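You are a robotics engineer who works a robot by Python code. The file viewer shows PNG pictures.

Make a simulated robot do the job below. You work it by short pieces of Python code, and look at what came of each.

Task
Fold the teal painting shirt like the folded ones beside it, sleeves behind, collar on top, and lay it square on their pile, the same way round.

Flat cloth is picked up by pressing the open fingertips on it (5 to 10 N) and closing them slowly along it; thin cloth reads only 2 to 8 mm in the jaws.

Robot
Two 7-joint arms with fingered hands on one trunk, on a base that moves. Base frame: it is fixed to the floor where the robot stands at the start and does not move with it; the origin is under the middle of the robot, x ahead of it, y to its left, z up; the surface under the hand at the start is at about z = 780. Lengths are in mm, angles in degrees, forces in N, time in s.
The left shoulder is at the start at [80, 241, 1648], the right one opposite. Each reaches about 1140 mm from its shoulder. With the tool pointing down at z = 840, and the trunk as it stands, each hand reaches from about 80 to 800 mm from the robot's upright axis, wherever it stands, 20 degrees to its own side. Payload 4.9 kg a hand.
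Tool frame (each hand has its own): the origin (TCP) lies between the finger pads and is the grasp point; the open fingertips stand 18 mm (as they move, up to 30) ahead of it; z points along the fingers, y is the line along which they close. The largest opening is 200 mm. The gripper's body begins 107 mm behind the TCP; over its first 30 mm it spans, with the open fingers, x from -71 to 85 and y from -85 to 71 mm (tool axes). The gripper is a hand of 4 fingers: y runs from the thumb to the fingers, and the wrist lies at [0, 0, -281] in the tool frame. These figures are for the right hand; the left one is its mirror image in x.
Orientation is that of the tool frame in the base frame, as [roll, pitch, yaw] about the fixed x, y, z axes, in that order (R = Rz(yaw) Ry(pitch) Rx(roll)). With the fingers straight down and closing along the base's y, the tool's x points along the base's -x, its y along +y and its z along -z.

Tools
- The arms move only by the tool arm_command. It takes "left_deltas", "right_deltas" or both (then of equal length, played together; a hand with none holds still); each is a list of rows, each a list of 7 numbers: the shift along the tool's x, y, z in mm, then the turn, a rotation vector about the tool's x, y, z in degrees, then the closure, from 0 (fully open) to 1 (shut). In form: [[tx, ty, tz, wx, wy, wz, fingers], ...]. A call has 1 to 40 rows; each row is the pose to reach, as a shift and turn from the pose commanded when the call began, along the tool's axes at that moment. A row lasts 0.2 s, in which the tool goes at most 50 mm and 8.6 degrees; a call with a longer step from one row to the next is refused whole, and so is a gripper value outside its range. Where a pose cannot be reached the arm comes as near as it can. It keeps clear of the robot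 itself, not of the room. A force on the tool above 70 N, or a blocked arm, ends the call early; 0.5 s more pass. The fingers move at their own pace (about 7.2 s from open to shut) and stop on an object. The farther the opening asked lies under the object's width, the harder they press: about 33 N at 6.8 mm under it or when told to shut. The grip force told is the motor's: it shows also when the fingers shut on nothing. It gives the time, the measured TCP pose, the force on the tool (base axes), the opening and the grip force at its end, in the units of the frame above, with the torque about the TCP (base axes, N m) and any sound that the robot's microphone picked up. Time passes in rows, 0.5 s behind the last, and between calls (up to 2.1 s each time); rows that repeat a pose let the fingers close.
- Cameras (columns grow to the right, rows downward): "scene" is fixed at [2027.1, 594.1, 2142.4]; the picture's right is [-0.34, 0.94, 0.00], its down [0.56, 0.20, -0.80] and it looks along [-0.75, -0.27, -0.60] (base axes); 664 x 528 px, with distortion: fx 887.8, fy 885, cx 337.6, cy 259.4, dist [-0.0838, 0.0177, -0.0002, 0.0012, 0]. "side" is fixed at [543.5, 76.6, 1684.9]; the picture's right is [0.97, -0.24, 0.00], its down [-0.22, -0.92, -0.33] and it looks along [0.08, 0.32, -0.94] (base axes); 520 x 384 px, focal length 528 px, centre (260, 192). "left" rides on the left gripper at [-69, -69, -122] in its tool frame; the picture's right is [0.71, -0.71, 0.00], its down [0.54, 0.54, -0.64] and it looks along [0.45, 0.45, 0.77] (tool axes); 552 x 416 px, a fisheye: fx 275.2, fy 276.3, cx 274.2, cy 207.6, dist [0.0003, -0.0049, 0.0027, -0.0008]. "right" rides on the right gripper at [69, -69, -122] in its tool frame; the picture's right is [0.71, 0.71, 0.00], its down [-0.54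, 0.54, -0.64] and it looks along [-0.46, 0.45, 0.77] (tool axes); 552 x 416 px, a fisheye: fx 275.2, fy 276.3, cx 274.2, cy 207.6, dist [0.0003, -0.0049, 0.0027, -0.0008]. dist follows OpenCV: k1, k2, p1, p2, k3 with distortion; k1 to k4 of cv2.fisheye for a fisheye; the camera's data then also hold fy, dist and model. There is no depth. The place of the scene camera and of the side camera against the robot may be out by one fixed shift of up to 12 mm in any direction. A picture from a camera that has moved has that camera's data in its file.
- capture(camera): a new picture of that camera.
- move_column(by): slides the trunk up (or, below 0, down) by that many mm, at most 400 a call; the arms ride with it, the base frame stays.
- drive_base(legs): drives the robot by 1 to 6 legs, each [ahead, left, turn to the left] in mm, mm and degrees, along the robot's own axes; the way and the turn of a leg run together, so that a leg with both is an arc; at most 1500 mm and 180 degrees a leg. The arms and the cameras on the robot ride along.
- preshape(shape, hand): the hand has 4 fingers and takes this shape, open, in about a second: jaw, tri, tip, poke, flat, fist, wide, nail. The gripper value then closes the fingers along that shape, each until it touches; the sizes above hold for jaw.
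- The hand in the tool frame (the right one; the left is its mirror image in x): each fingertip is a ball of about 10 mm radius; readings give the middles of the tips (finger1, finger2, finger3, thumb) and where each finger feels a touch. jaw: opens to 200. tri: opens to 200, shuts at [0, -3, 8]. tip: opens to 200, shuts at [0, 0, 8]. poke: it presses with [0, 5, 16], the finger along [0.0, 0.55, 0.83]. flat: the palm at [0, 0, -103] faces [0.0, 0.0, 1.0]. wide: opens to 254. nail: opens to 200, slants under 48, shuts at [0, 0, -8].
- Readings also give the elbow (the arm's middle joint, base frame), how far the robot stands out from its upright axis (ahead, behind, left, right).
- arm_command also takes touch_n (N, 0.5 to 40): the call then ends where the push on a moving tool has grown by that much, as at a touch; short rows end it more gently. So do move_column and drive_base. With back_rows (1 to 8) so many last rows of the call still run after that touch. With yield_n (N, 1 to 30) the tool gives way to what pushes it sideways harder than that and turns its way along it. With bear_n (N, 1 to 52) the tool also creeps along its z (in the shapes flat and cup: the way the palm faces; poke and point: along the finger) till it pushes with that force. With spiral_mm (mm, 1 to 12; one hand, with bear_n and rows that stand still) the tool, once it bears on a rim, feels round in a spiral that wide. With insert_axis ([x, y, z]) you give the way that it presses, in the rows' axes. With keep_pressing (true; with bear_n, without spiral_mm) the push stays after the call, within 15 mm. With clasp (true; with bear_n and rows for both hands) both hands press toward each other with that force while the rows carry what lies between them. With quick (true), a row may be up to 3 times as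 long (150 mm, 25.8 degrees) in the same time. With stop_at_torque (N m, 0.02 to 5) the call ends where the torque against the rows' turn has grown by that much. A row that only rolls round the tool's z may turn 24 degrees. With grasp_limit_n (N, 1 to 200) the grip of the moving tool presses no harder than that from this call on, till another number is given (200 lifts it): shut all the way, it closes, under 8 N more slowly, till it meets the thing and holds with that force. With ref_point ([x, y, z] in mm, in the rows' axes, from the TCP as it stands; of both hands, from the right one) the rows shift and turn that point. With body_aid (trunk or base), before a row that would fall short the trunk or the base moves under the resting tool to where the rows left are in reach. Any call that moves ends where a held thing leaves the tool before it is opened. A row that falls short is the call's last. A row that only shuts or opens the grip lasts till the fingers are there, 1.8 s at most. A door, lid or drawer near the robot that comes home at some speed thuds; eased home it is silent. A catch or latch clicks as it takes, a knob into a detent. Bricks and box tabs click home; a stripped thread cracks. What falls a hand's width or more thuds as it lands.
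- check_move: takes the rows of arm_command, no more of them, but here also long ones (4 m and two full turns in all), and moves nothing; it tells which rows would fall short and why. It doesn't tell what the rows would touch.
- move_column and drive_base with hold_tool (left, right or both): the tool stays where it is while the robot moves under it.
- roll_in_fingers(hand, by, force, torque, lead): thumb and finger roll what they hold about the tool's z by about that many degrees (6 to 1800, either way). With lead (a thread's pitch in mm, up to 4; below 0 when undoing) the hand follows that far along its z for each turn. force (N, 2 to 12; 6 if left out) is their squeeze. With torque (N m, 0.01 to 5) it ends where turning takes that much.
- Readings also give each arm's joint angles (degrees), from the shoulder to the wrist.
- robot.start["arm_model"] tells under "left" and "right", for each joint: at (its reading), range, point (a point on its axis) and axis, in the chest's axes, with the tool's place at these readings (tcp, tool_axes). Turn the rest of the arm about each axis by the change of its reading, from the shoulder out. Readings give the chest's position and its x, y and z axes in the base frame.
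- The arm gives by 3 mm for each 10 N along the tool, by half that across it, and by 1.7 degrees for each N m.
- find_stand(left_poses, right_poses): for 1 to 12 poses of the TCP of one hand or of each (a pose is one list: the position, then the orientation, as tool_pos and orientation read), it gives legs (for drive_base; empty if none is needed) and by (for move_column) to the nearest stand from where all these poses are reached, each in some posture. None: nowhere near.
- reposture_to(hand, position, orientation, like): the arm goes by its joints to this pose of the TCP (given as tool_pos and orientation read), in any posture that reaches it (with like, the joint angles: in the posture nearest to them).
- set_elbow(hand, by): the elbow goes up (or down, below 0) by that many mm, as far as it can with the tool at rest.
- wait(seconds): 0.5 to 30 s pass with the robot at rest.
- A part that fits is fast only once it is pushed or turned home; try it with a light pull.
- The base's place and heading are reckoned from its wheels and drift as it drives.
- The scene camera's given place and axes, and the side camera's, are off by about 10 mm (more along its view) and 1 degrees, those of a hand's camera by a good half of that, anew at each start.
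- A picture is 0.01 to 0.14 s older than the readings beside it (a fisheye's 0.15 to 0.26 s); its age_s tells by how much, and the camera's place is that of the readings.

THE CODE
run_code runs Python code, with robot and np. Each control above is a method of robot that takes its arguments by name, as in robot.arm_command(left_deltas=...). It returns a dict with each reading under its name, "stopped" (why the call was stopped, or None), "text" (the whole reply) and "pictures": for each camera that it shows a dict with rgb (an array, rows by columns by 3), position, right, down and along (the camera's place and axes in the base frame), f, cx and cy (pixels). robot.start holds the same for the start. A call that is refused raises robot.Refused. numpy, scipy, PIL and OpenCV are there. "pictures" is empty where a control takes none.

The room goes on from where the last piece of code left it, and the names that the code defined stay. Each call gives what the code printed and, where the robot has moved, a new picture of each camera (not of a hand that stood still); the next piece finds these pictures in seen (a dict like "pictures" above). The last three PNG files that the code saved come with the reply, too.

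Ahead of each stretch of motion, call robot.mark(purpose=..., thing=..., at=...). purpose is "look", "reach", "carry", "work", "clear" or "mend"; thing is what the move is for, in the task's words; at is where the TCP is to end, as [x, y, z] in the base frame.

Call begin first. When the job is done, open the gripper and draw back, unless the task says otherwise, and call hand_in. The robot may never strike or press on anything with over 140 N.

Request:
begin()

```text
The code runs in /workdir/runs/start0.
t: 0.0
left_tool_pos: [616.5, 431.7, 1090.2]
left_orientation: [179.9, -0.1, 180.0]
left_ft_force: [0.0, 0.0, 0.0]
left_wrist_torque: [0.0, 0.0, 0.0]
left_width: 199.9
left_grasp_force: 0.0
left_shape: jaw
left_fingertips: [[-109.9, 0.2, 7.6], [0.1, 109.9, 8.4], [109.9, -0.2, 8.0], [-0.2, -110.3, 7.5]]
left_joint angles: [-34.0, 46.3, 86.0, 98.0, -46.7, -98.3, 31.0]
left_elbow: [373.0, 93.0, 1341.0]
right_tool_pos: [586.0, -41.6, 1061.4]
right_orientation: [180.0, 0.0, -180.0]
right_ft_force: [0.0, 0.0, 0.0]
right_wrist_torque: [0.0, 0.0, 0.0]
right_width: 199.9
right_grasp_force: 0.0
right_shape: jaw
right_fingertips: [[109.1, 0.5, 8.6], [0.4, 108.6, 8.2], [-108.8, -0.2, 8.2], [0.1, -110.1, 8.4]]
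right_joint angles: [36.0, 41.9, -88.6, 99.8, 42.2, -98.1, -30.4]
right_elbow: [347.0, -383.0, 1316.0]
trunk travel left (down, up): [-666.0, 174.0]
robot x, y, heading: [-0.8, -0.1, -0.2]
stands out: [740.0, 300.0, 550.0, 470.0]
chest position: [7.4, -0.1, 1648.2]
chest axes: [[1.0, -0.0001, -0.0045], [0.0001, 1.0, 0.0], [0.0045, 0.0, 1.0]]
at 0 s; pictures: scene, right, left, side
```

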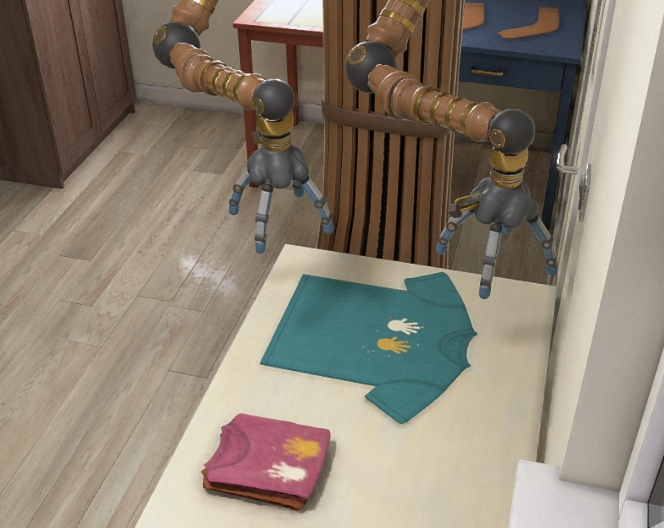

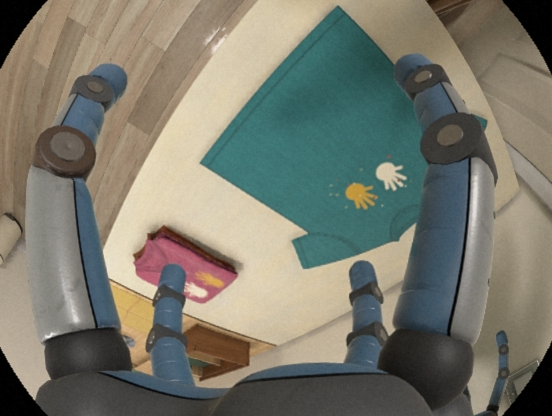

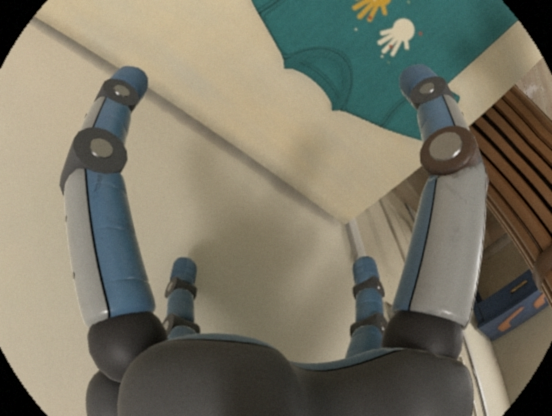

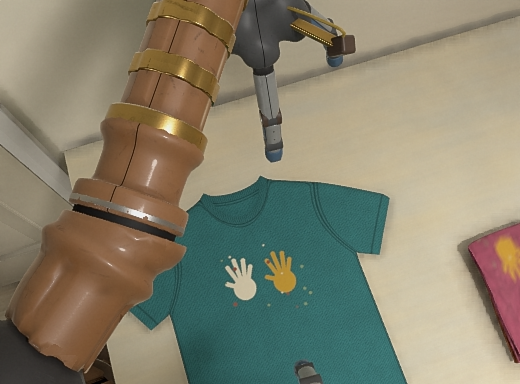

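```python
import numpy as np, cv2
from PIL import Image
S=robot.start
print(S.keys())
for k,v in S['pictures'].items():
    print(k,{a:(b if a!='rgb' else b.shape) for a,b in v.items()})
print(S['arm_model'])
def save(img,name,s=1,box=None):
    im=Image.fromarray(np.asarray(img).astype(np.uint8))
    if box: im=im.crop(box)
    im=im.resize((int(im.width*s),int(im.height*s)),Image.LANCZOS); im.save(name)
P=S['pictures']
save(P['scene']['rgb'],'a.png',3.5,(170,230,570,528))
save(P['side']['rgb'],'b.png',2.5)
save(P['right']['rgb'],'c.png',2.5)
```

```text
dict_keys(['stopped', 'text', 't', 'left_tool_pos', 'left_orientation', 'left_ft_force', 'left_wrist_torque', 'left_width', 'left_grasp_force', 'left_shape', 'left_fingertips', 'left_joint angles', 'left_elbow', 'right_tool_pos', 'right_orientation', 'right_ft_force', 'right_wrist_torque', 'right_width', 'right_grasp_force', 'right_shape', 'right_fingertips', 'right_joint angles', 'right_elbow', 'trunk travel left (down, up)', 'robot x, y, heading', 'stands out', 'chest position', 'chest axes', 'pictures', 'arm_model'])
scene {'position': array([2027.1,  594.1, 2142.4]), 'right': array([-0.3406,  0.9402,  0.    ]), 'down': array([ 0.5614,  0.2034, -0.8022]), 'along': array([-0.7542, -0.2732, -0.5971]), 'f': 887.8, 'cx': 337.6, 'cy': 259.4, 'fy': 885.0, 'dist': array([-0.0838,  0.0177, -0.0002,  0.0012,  0.    ]), 'model': 'radial', 'age_s': 0.106, 'rgb': (528, 664, 3)}
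right {'position': array([ 517.2, -109.9, 1184.9]), 'right': array([-0.7075,  0.7067, -0.0008]), 'down': array([0.5415, 0.5427, 0.6422]), 'along': array([ 0.4542,  0.4539, -0.7666]), 'f': 275.2, 'cx': 274.2, 'cy': 207.6, 'fy': 276.3, 'dist': array([ 0.0003, -0.0049,  0.0027, -0.0008]), 'model': 'fisheye', 'age_s': 0.175, 'rgb': (416, 552, 3)}
left {'position': array([ 685.2,  362.9, 1210.9]), 'right': array([-0.7067, -0.7075,  0.0014]), 'down': array([-0.5402,  0.5408,  0.6447]), 'along': array([-0.4569,  0.4549, -0.7644]), 'f': 275.2, 'cx': 274.2, 'cy': 207.6, 'fy': 276.3, 'dist': array([ 0.0003, -0.0049,  0.0027, -0.0008]), 'model': 'fisheye', 'age_s': 0.247, 'rgb': (416, 552, 3)}
side {'position': array([ 543.5,   76.6, 1684.9]), 'right': array([ 0.9717, -0.2364,  0.    ]), 'down': array([-0.2232, -0.9175, -0.3291]), 'along': array([ 0.0778,  0.3198, -0.9443]), 'f': 527.5, 'cx': 260.0, 'cy': 192.0, 'age_s': 0.11, 'rgb': (384, 520, 3)}
{'left': {'at': [-33.99, 46.27, 85.96, 98.0, -46.66, -98.3, 30.96], 'range': [[-107.0, 107.0], [-66.0, 124.0], [-147.0, 147.0], [2.0, 147.0], [-164.0, 164.0], [-115.0, 115.0], [-172.0, 172.0]], 'point': [[72.1, 241.0, 110.8], [72.6, 241.0, 0.5], [153.4, 186.8, -91.9], [366.7, 93.4, -305.2], [462.0, 193.6, -313.5], [604.6, 431.7, -271.7], [605.1, 431.7, -341.7]], 'axis': [[-0.0045, 0.0, 1.0], [-0.559, -0.8292, -0.0025], [-0.6023, 0.404, 0.6885], [0.529, -0.4439, 0.7232], [-0.5082, -0.8483, -0.1489], [0.8574, -0.5146, 0.0058], [-0.0073, -0.0009, 1.0]], 'slides': [False, False, False, False, False, False, False], 'tcp': [606.7, 431.9, -552.4], 'tool_axes': [[-1.0, 0.0002, -0.0073], [0.0002, 1.0, 0.0009], [0.0073, 0.0009, -1.0]]}, 'right': {'at': [35.96, 41.94, -88.62, 99.8, 42.17, -98.08, -30.42], 'range': [[-107.0, 107.0], [-66.0, 124.0],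 [-147.0, 147.0], [2.0, 147.0], [-164.0, 164.0], [-115.0, 115.0], [-172.0, 172.0]], 'point': [[72.1, -240.9, 110.8], [72.6, -240.9, 0.5], [145.6, -293.5, -99.0], [340.9, -383.3, -330.3], [433.4, -280.9, -341.3], [573.8, -41.2, -300.7], [574.4, -41.3, -370.7]], 'axis': [[0.0045, 0.0, -1.0], [-0.5872, -0.8094, -0.0026], [0.5443, -0.3925, -0.7414], [0.5848, -0.4561, 0.6708], [0.5, 0.8539, 0.1447], [0.8622, -0.5064, 0.0088], [0.0097, -0.0008, -1.0]], 'slides': [False, False, False, False, False, False, False], 'tcp': [576.5, -41.5, -581.4], 'tool_axes': [[-1.0, 0.0, -0.0097], [0.0001, 1.0, -0.0008], [0.0097, -0.0008, -1.0]]}}
at 0 s; pictures: a.png, b.png, c.png
```

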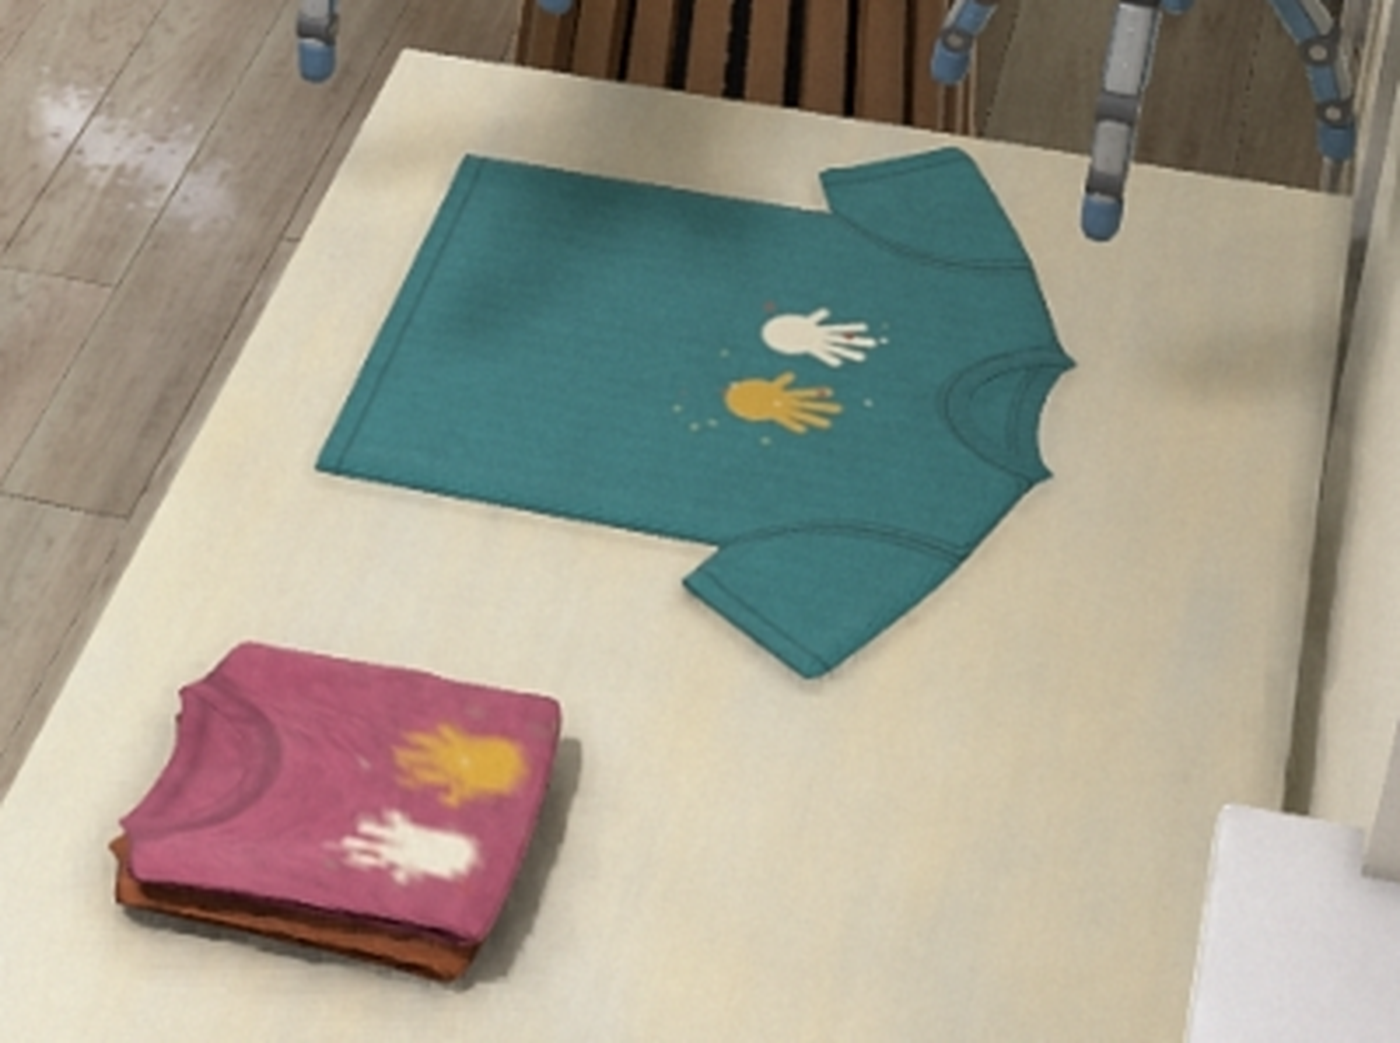

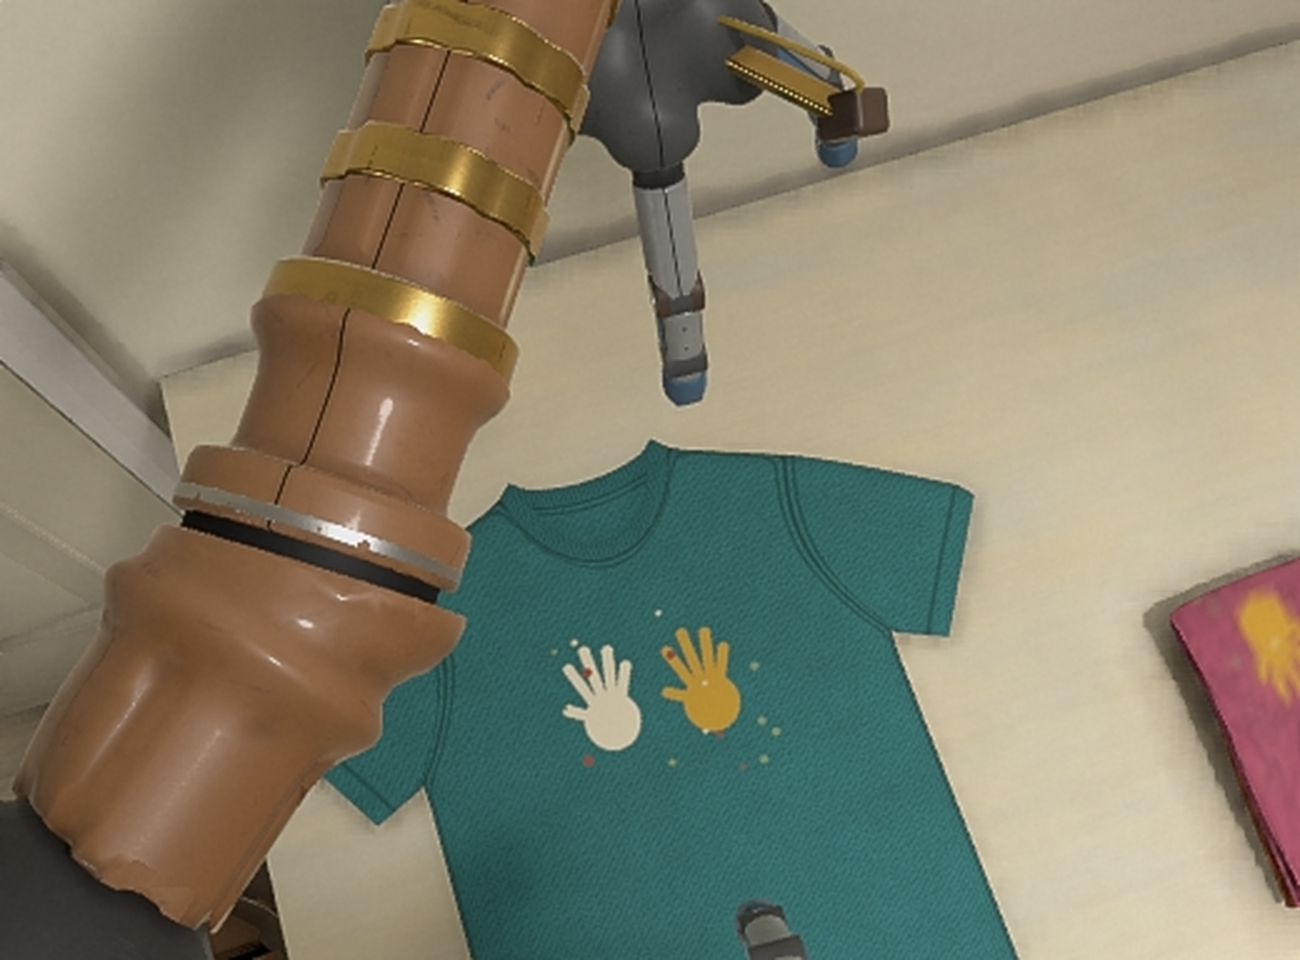

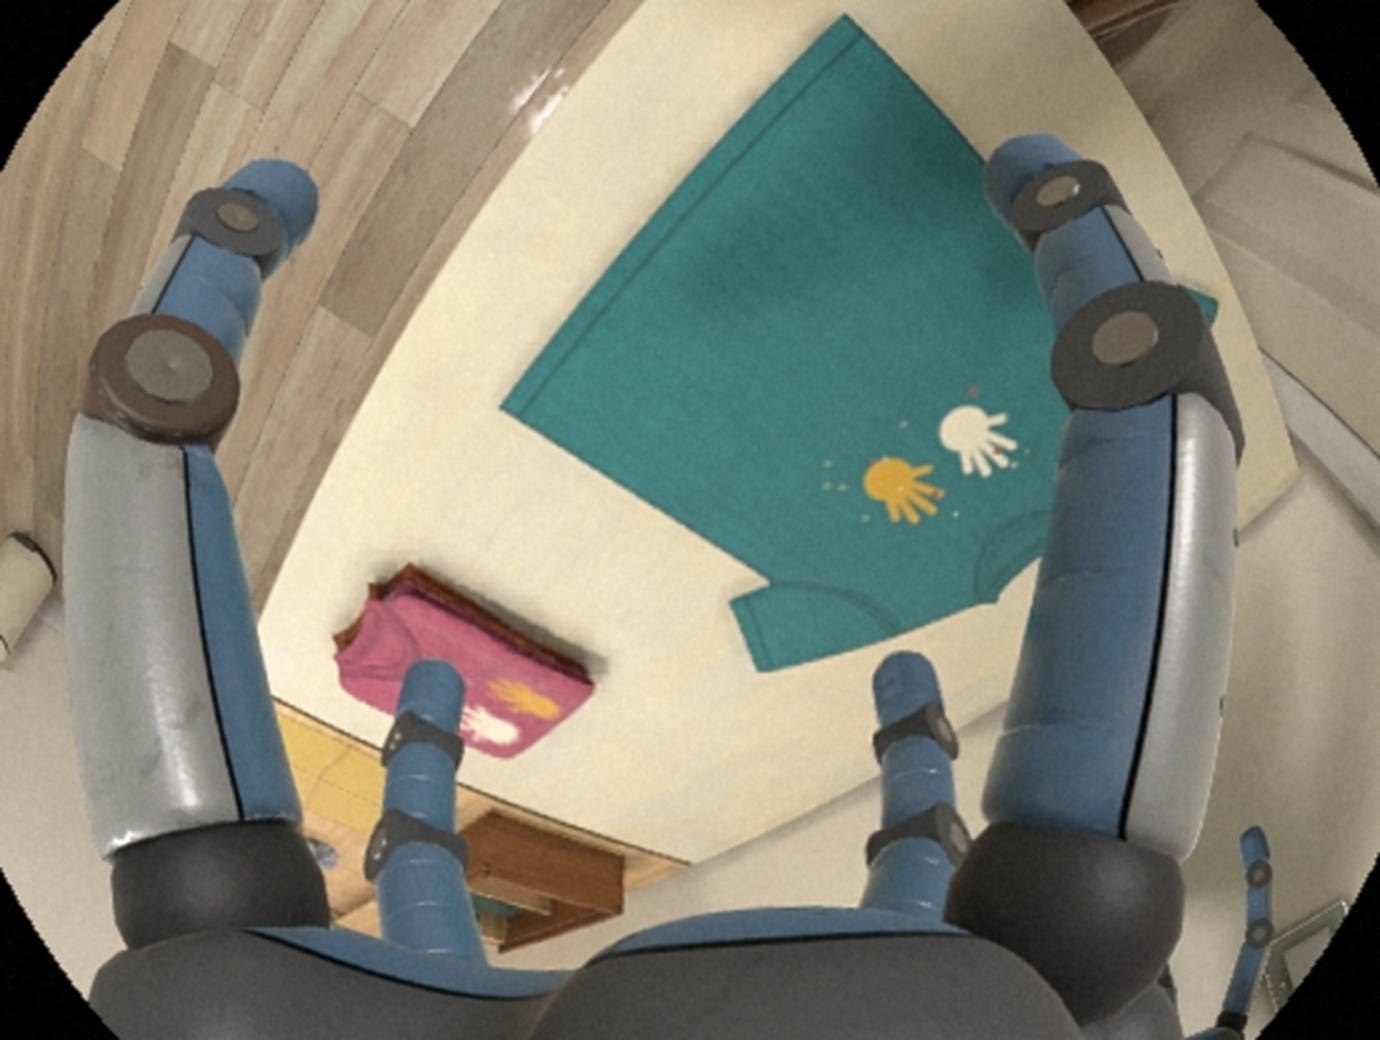

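```python
from PIL import ImageDraw
def proj(c,X):
    X=np.asarray(X,float); sh=X.shape[:-1]; X=X.reshape(-1,3)-np.asarray(c['position'])
    x=X@np.asarray(c['right']); y=X@np.asarray(c['down']); z=X@np.asarray(c['along'])
    fx=c['f']; fy=c.get('fy',fx); m=c.get('model')
    if m=='fisheye':
        r=np.hypot(x,y); th=np.arctan2(r,z); k=c['dist']
        td=th*(1+k[0]*th**2+k[1]*th**4+k[2]*th**6+k[3]*th**8)
        u=td*x/np.maximum(r,1e-9); v=td*y/np.maximum(r,1e-9)
    else:
        u=x/z; v=y/z
        if m=='radial':
            k1,k2,p1,p2,k3=c['dist']; r2=u*u+v*v; g=1+k1*r2+k2*r2**2+k3*r2**3
            u,v=u*g+2*p1*u*v+p2*(r2+2*u*u), v*g+p1*(r2+2*v*v)+2*p2*u*v
        u=np.where(z>0,u,1e3)
    return np.stack([fx*u+c['cx'],fy*v+c['cy']],-1).reshape(*sh,2)
def ray(c,px):
    fx=c['f']; fy=c.get('fy',fx); m=c.get('model')
    K=np.array([[fx,0,c['cx']],[0,fy,c['cy']],[0,0,1.]])
    if m=='fisheye':
        u=(px[0]-c['cx'])/fx; v=(px[1]-c['cy'])/fy; td=np.hypot(u,v); th=td;k=c['dist']
        for _ in range(20): th=td/(1+k[0]*th**2+k[1]*th**4+k[2]*th**6+k[3]*th**8)
        d=np.array([np.sin(th)*u/td,np.sin(th)*v/td,np.cos(th)])
    elif m=='radial':
        u,v=cv2.undistortPoints(np.array([[px]],float),K,np.asarray(c['dist']))[0,0]; d=np.array([u,v,1])
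    else: d=np.array([(px[0]-c['cx'])/fx,(px[1]-c['cy'])/fy,1])
    d=d[0]*np.asarray(c['right'])+d[1]*np.asarray(c['down'])+d[2]*np.asarray(c['along'])
    return np.asarray(c['position'],float),d/np.linalg.norm(d)
def onz(c,px,z=780):
    o,d=ray(c,px); return o+d*(z-o[2])/d[2]
def tri(obs):
    A=np.zeros((3,3));b=np.zeros(3)
    for c,px in obs:
        o,d=ray(c,px); M=np.eye(3)-np.outer(d,d); A+=M;b+=M@o
    X=np.linalg.solve(A,b)
    return X,[np.round(proj(c,X)-px,1) for c,px in obs]
def top(c,name=None,z=780,xr=(250,1250),yr=(-250,650),s=1.2,grid=50):
    # picture: up = +x, left = +y
    xs=np.arange(xr[1],xr[0],-1/s); ys=np.arange(yr[1],yr[0],-1/s)
    Y,X=np.meshgrid(ys,xs); uv=proj(c,np.stack([X,Y,np.full_like(X,z)],-1)).astype(np.float32)
    im=cv2.remap(np.asarray(c['rgb']).astype(np.uint8),uv[...,0],uv[...,1],cv2.INTER_CUBIC)
    I=Image.fromarray(im); D=ImageDraw.Draw(I,'RGBA')
    if grid:
        for x in range(int(np.ceil(xr[0]/grid))*grid,int(xr[1]),grid):
            D.line([(0,(xr[1]-x)*s),(I.width,(xr[1]-x)*s)],fill=(0,0,0,45)); D.text((2,(xr[1]-x)*s),str(x),fill=(255,0,0,255))
        for y in range(int(np.ceil(yr[0]/grid))*grid,int(yr[1]),grid):
            D.line([((yr[1]-y)*s,0),((yr[1]-y)*s,I.height)],fill=(0,0,0,45)); D.text(((yr[1]-y)*s+2,2),str(y),fill=(255,0,0,255))
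    if name: I.save(name)
    return I
top(P['scene'],'a.png'); top(P['side'],'b.png'); top(P['right'],'c.png')
```

```text
at 0 s; pictures: a.png, b.png, c.png
```

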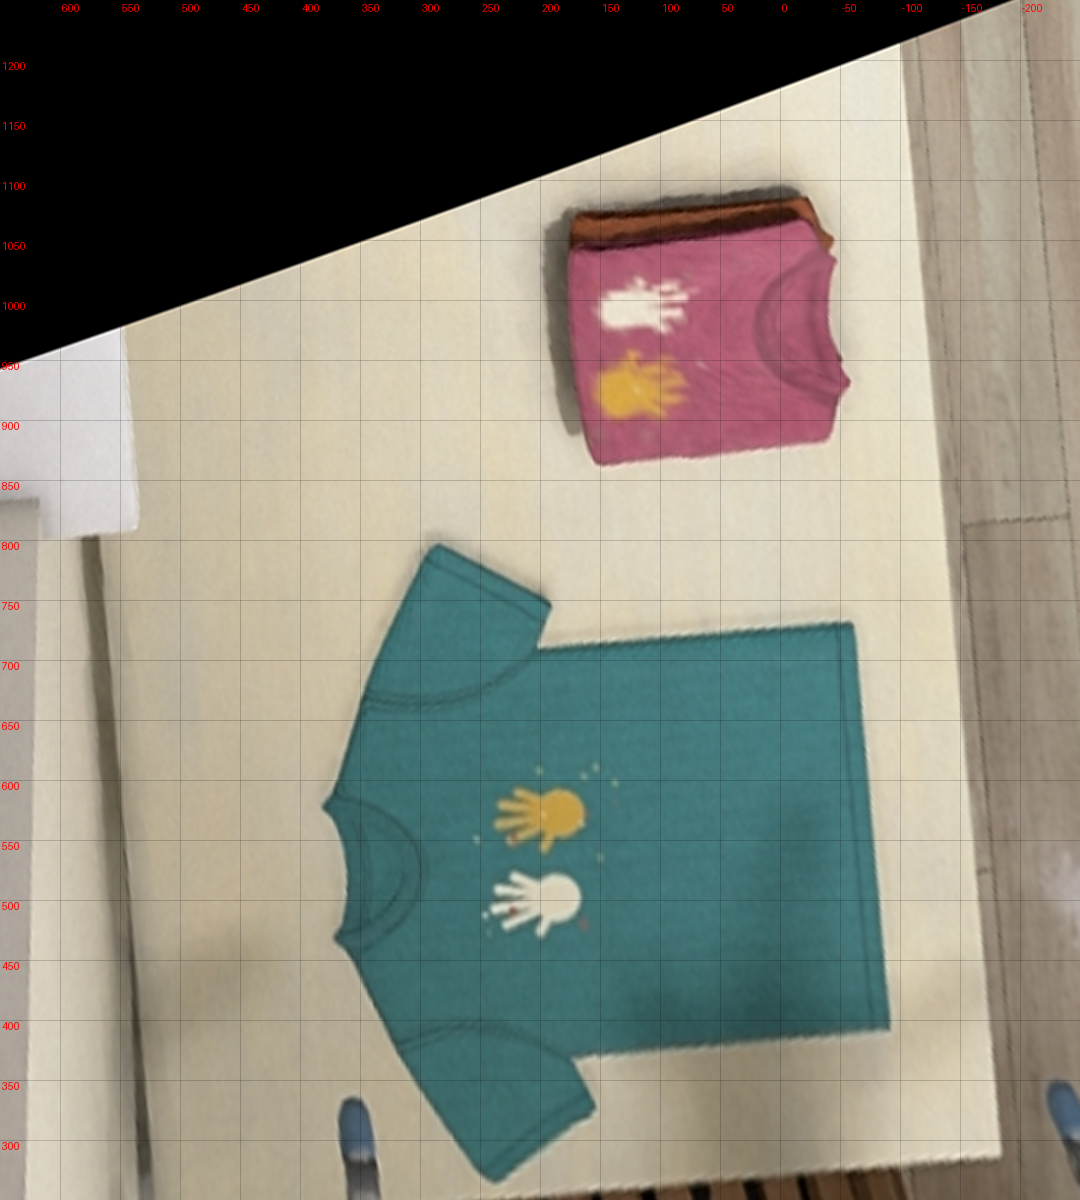

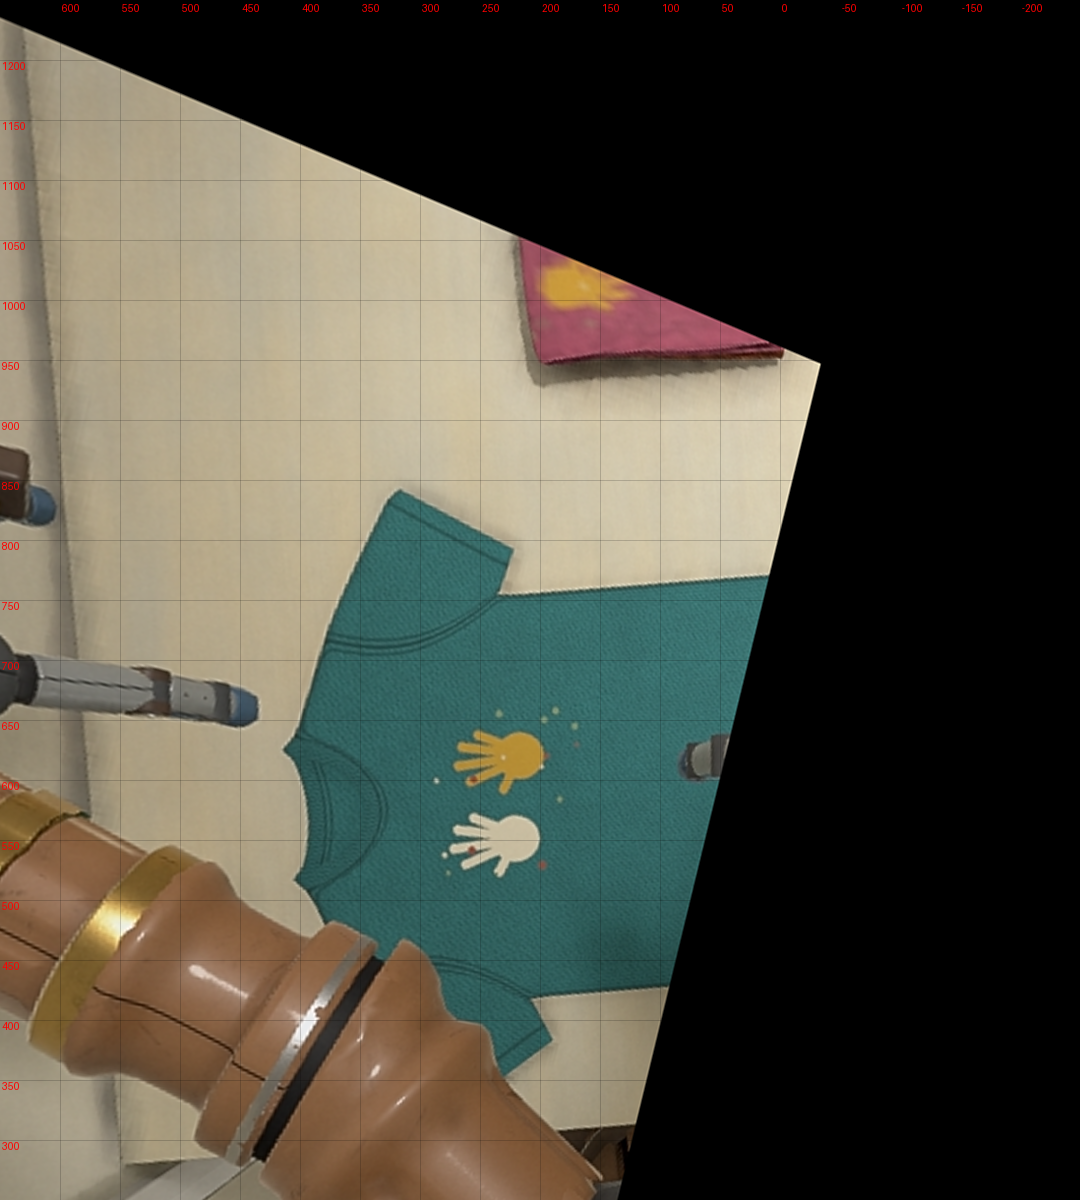

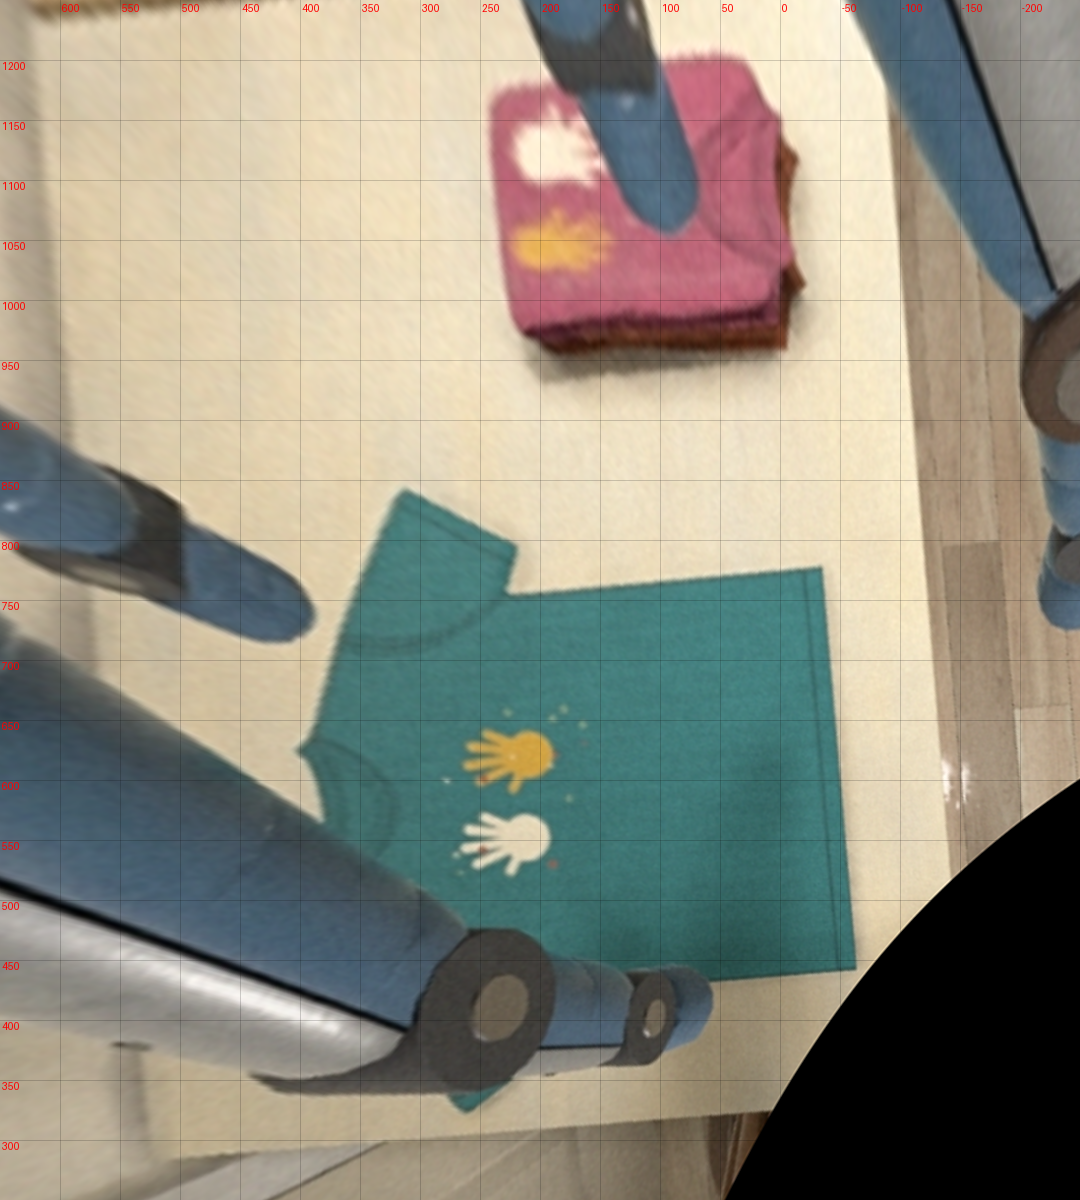

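```python
top(P['left'],'a.png',xr=(250,900),yr=(50,650),s=1.8)
save(P['scene']['rgb'],'b.png',2)
top(P['right'],'c.png',z=0,xr=(-300,2500),yr=(-1800,600),s=0.42,grid=200)
```

```text
at 0 s; pictures: a.png, b.png, c.png
```

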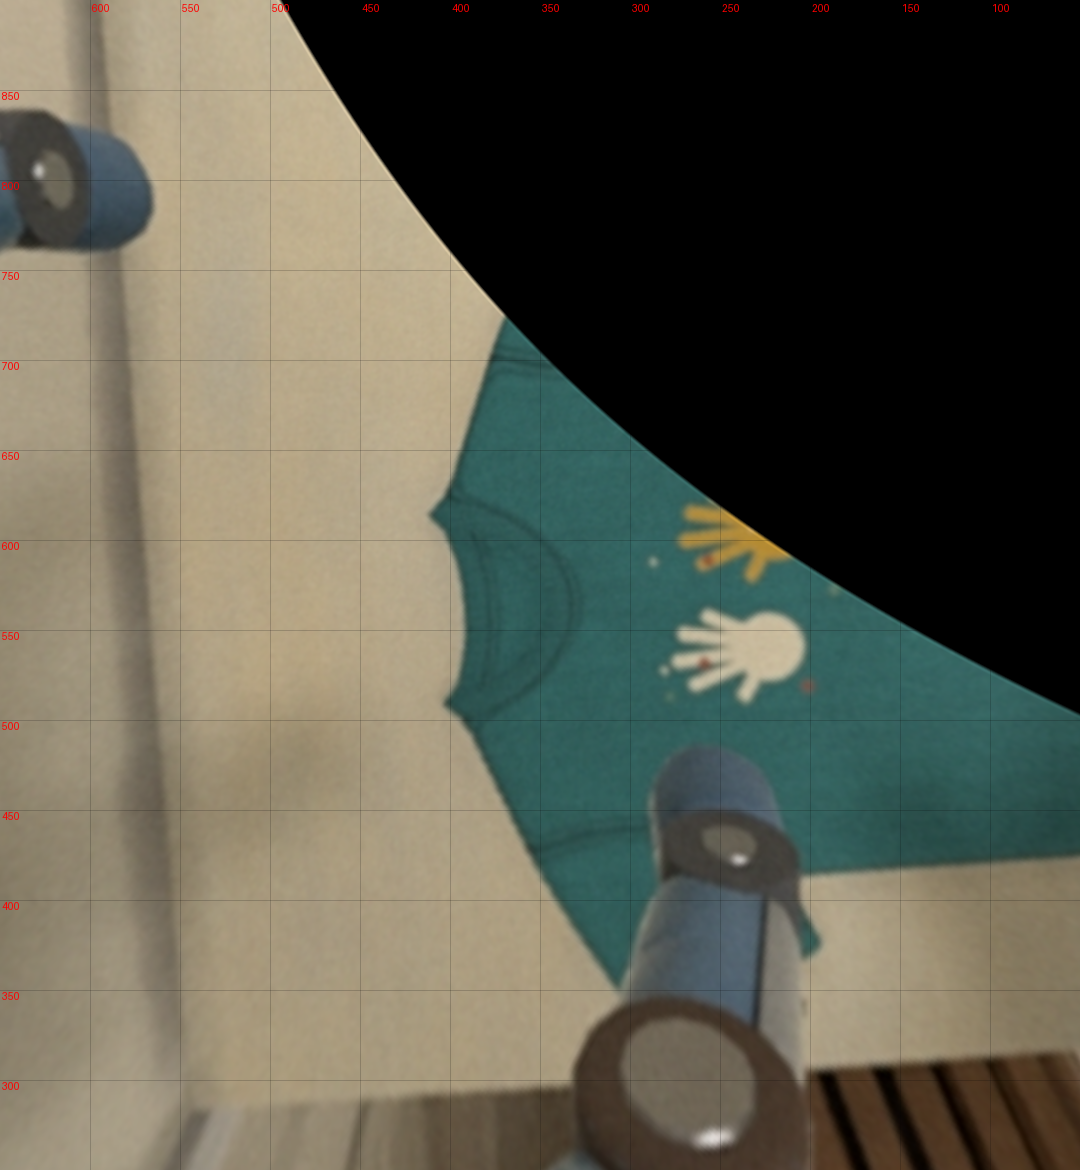

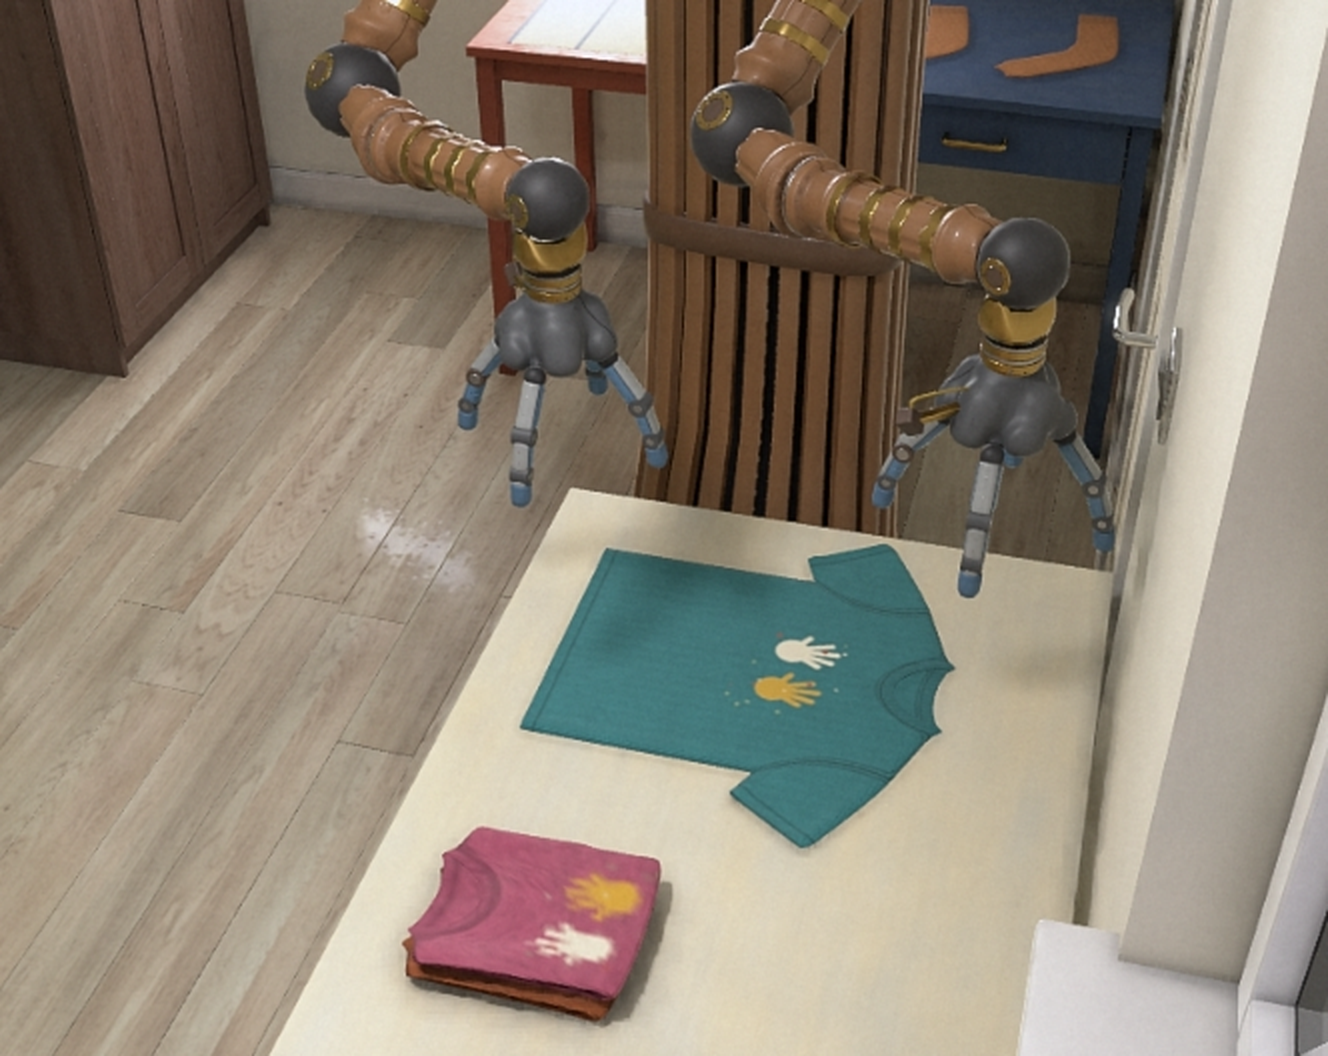

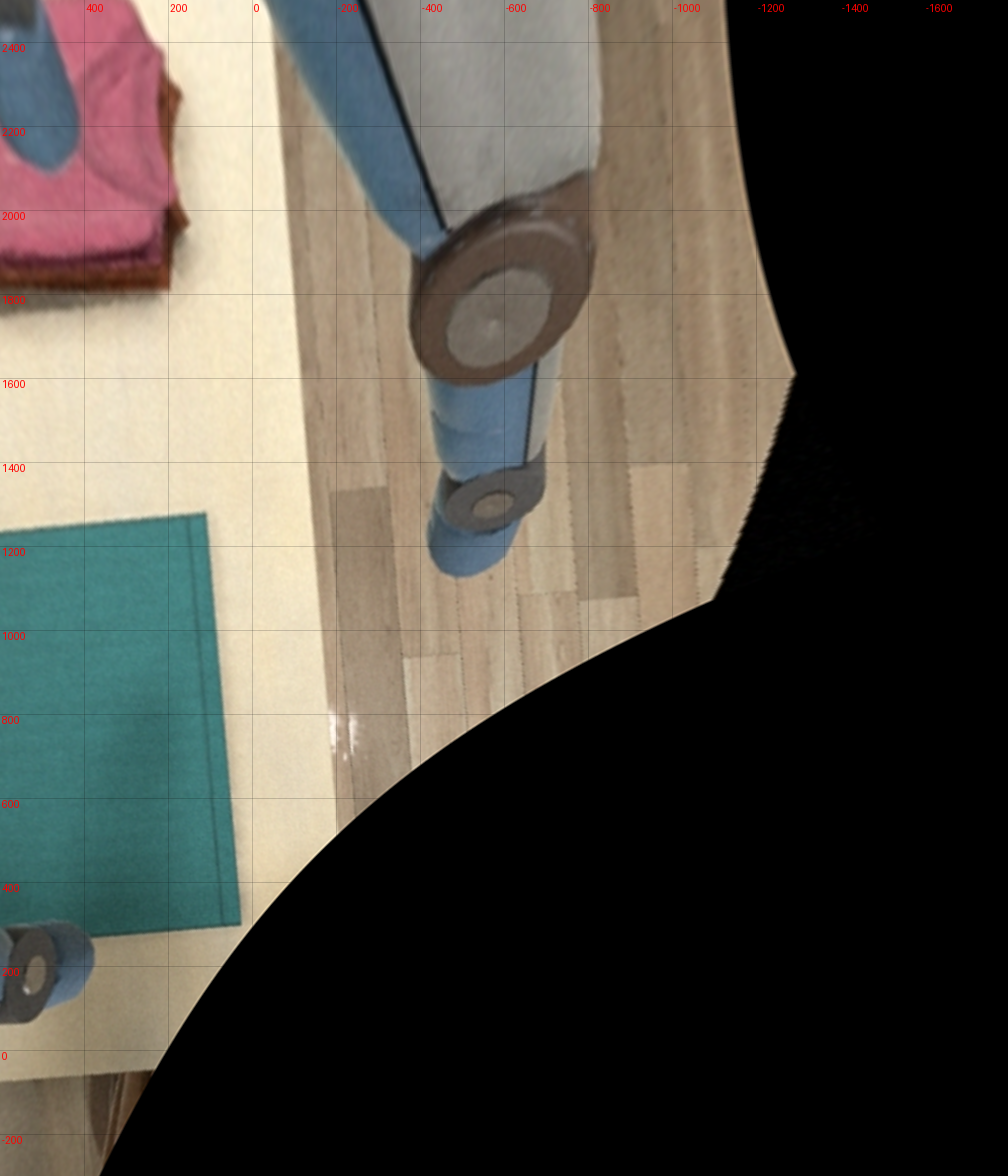

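```python
from scipy.spatial.transform import Rotation as Rot
from scipy.optimize import least_squares
def tv(c,p,xr=(250,1250),yr=(-250,650),s=1.2,z=780): return proj(c,np.array([xr[1]-p[1]/s,yr[1]-p[0]/s,z]))
pk={'scene':dict(hemF=(853,622),hemN=(890,1029),armF=(538,649),loF=(552,604),upF=(437,543),colF=(322,806),colN=(333,938),armN=(573,1059),loN=(596,1108),upN=(495,1185),red=(584,925),wh=(476,839)),
'side':dict(armF=(498,596),loF=(514,549),upF=(399,489),colF=(283,749),colN=(295,879),armN=(532,998),loN=(552,1040),red=(542,865),wh=(436,780)),
'right':dict(hemF=(822,567),hemN=(856,969),armF=(506,595),loF=(518,547),upF=(404,488),colF=(296,750),upN=(467,1113),red=(552,864),wh=(446,780))}
obs=[(k,n,tv(P[k],p)) for k in pk for n,p in pk[k].items()]
obs+=[('left',n,tv(P['left'],p,(250,900),(50,650),1.8)) for n,p in dict(colF=(428,515),colN=(443,704),loN=(822,943),red=(808,686),wh=(653,562)).items()]
def Rof(o): return Rot.from_euler('xyz',o,degrees=True).as_matrix()
def tips(r,h): return np.array(r[h+'_tool_pos'])+np.array(r[h+'_fingertips'])@Rof(r[h+'_orientation']).T
tR,tL=tips(S,'right'),tips(S,'left'); print(tR,tL)
def z2(p,s): return (np.array(p)+.5)/s-.5
wr=lambda h: np.array(S[h+'_tool_pos'])+Rof(S[h+'_orientation'])@[0,0,-281]
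fix=[('scene',tR[3],z2((467,420),2)),('scene',tR[2],z2((521,494),2)),('scene',tR[1],z2((657,457),2)),('scene',tR[0],z2((597,383),2)),
('scene',tL[3],z2((882,496),2)),('scene',tL[0],z2((969,585),2)),('scene',tL[1],z2((1103,540),2)),('scene',wr('right'),z2((547,197),2)),('scene',wr('left'),z2((1024,263),2)),
('side',tL[3],z2((685,386),2.5)),('side',tL[0],z2((837,149),2.5))]
names=sorted({n for _,n,_ in obs}); cams=['scene','side','right','left']
def adj(c,p):
    B=np.array([c['right'],c['down'],c['along']],float)
    d=dict(c); d['position']=np.asarray(c['position'])+p[:3]@B
    B2=Rot.from_rotvec(np.radians(p[3:])).as_matrix()@B
    d['right'],d['down'],d['along']=B2; return d
def res(v):
    C={k:adj(P[k],v[6*i:6*i+6]) for i,k in enumerate(cams)}; z=v[24]; pts={n:np.r_[v[25+2*i:27+2*i],z] for i,n in enumerate(names)}
    r=[(proj(C[k],pts[n])-px)/0.6 for k,n,px in obs]+[(proj(C[k],X)-px)/1.0 for k,X,px in fix]
    for i,k in enumerate(cams):
        f=1 if i<2 else .45
        r.append(v[6*i:6*i+6]/(np.array([10,10,14,.8,.8,.8])*f))
    r.append([(z-782)/5]); return np.concatenate(r)
v0=np.r_[np.zeros(24),782,np.concatenate([onz(P[[k for k,m,_ in obs if m==n][-1]],[p for k,m,p in obs if m==n][-1])[:2] for n in names])]
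sol=least_squares(res,v0); v=sol.x
CAL={k:v[6*i:6*i+6] for i,k in enumerate(cams)}
np.set_printoptions(precision=1,suppress=True,linewidth=160)
print(CAL,v[24],sol.cost); pts={n:v[25+2*i:27+2*i] for i,n in enumerate(names)}; print(pts)
print(np.round(sol.fun,1))
def cam(k,src=None): return adj((src or seen)[k],CAL[k])
O=(pts['hemF']+pts['hemN'])/2; V=(pts['colF']+pts['colN'])/2-O; V/=np.linalg.norm(V); U=np.array([V[1],-V[0]])
print(O,np.round(V*1000),np.degrees(np.arctan2(U[1],U[0])))
for n in names: print(n,np.array([(pts[n]-O)@U,(pts[n]-O)@V]))
# pile
for n,a,b in [('pink fold near',(557,700),(1172,612)),]:
    print(n,tri([(cam('scene',P),z2(a,3.5)+[170,230]),(cam('side',P),z2(b,2.5))]))
print('yellow',tri([(cam('scene',P),z2((490,765),3.5)+[170,230]),(cam('side',P),z2((1265,622),2.5)),(cam('right',P),z2((540,706),2.5))]))
print('collar near',tri([(cam('scene',P),z2((182,690),3.5)+[170,230]),(cam('right',P),z2((367,600),2.5))]))
print('collar far',tri([(cam('scene',P),z2((120,823),3.5)+[170,230]),(cam('right',P),z2((335,655),2.5))]))
top(cam('scene',P),'a.png',z=820,xr=(850,1200),yr=(-100,300),s=2.5)
top(cam('right',P),'b.png',z=820,xr=(850,1200),yr=(-100,300),s=2.5)
top(cam('scene',P),'c.png',z=0,xr=(-1500,1200),yr=(-1900,600),s=0.42,grid=200)
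```

```text
[[ 476.9  -41.1 1052.8]
 [ 585.6   67.  1053.2]
 [ 694.8  -41.8 1053.2]
 [ 585.9 -151.7 1053. ]] [[ 726.38656875  431.91326419 1082.40856063]
 [ 616.38567419  541.61449337 1081.99201142]
 [ 506.58620417  431.51396293 1082.39148689]
 [ 616.68657376  321.41325796 1082.50716436]]
{'scene': array([ 9.8, -2.6, -7.1,  0.8, -0.2, -0.6]), 'side': array([-0.6, -0.9,  4.4,  0.5,  0.3, -0.3]), 'right': array([ 5.7, -0.6, -0.3, -0.3, -0.3, -0.7]), 'left': array([-0.4, -0.5, -9.4, -0.1, -0.1, -0.1])} 783.4411490169646 14.1207194500687
{'armF': array([744., 229.]), 'armN': array([412.2, 203.2]), 'colF': array([618.2, 407.1]), 'colN': array([511.7, 398.7]), 'hemF': array([764.4, -31.7]), 'hemN': array([434. , -57.3]), 'loF': array([782.2, 216.6]), 'loN': array([377. , 186.4]), 'red': array([521.9, 194.1]), 'upF': array([831.7, 310.6]), 'upN': array([314.1, 268.8]), 'wh': array([591.9, 281.2])}
[-0.3 -0.  -0.3 -0.7  0.8 -0.2  0.1  0.7  0.3  0.2  0.  -0.6 -0.4 -0.6 -0.2 -0.7 -0.   1.3 -0.4  0.4  0.3  0.4 -0.   0.2  0.4  0.5 -0.3 -0.3 -0.2 -0.  -0.1
  0.1  0.4 -0.7  0.2 -0.2 -0.1  0.3  0.   0.2 -0.4  0.3  0.2  0.1  0.   0.3 -0.   0.1 -0.5 -0.9 -0.4 -0.4  0.2  0.6  0.5  0.1  0.2 -0.1  0.2 -0.1 -0.1 -0.2
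  0.3  0.2  0.2  0.5  0.  -0.1 -0.4 -0.3  0.5 -0.7 -0.3 -0.2 -0.9 -0.7  0.5  1.1  0.5  0.3 -0.2  0.2 -0.1  0.5  0.4 -0.3 -0.2 -0.6  0.2 -0.3 -0.3  0.1  1.
 -0.3 -0.5  1.1 -0.3 -0.7 -0.1 -0.1  0.3  0.6  0.4 -0.4  1.3 -0.1 -0.  -0.8 -1.  -1.9 -0.1 -0.1 -1.5 -0.2 -0.3 -0.3  0.3]
[599.2 -44.5] [-76. 997.] 4.380572401208522
armF [165.3 261.6]
armN [-167.5  261.3]
colF [ 53.4 448.8]
colN [-53.4 448.6]
hemF [165.7   0.2]
hemN [-165.7   -0.2]
loF [202.4 246.4]
loN [-203.9  247.2]
red [-58.8 243.8]
upF [258.9 336.3]
upN [-260.3  334.2]
wh [ 17.6 325.3]
pink fold near (array([923.1, 190.2, 818.6]), [array([0.5, 0. ]), array([0.4, 0.5])])
yellow (array([980.2, 170.3, 818.7]), [array([-0. , -0.1]), array([ 0. , -0.2]), array([-0. , -0.1])])
collar near (array([980.9, -17.3, 811.1]), [array([0.1, 0. ]), array([-0.,  0.])])
collar far (array([1080.2,   -7.8,  811.3]), [array([0.2, 0.1]), array([-0.1, -0. ])])
at 0 s; pictures: a.png, b.png, c.png
```

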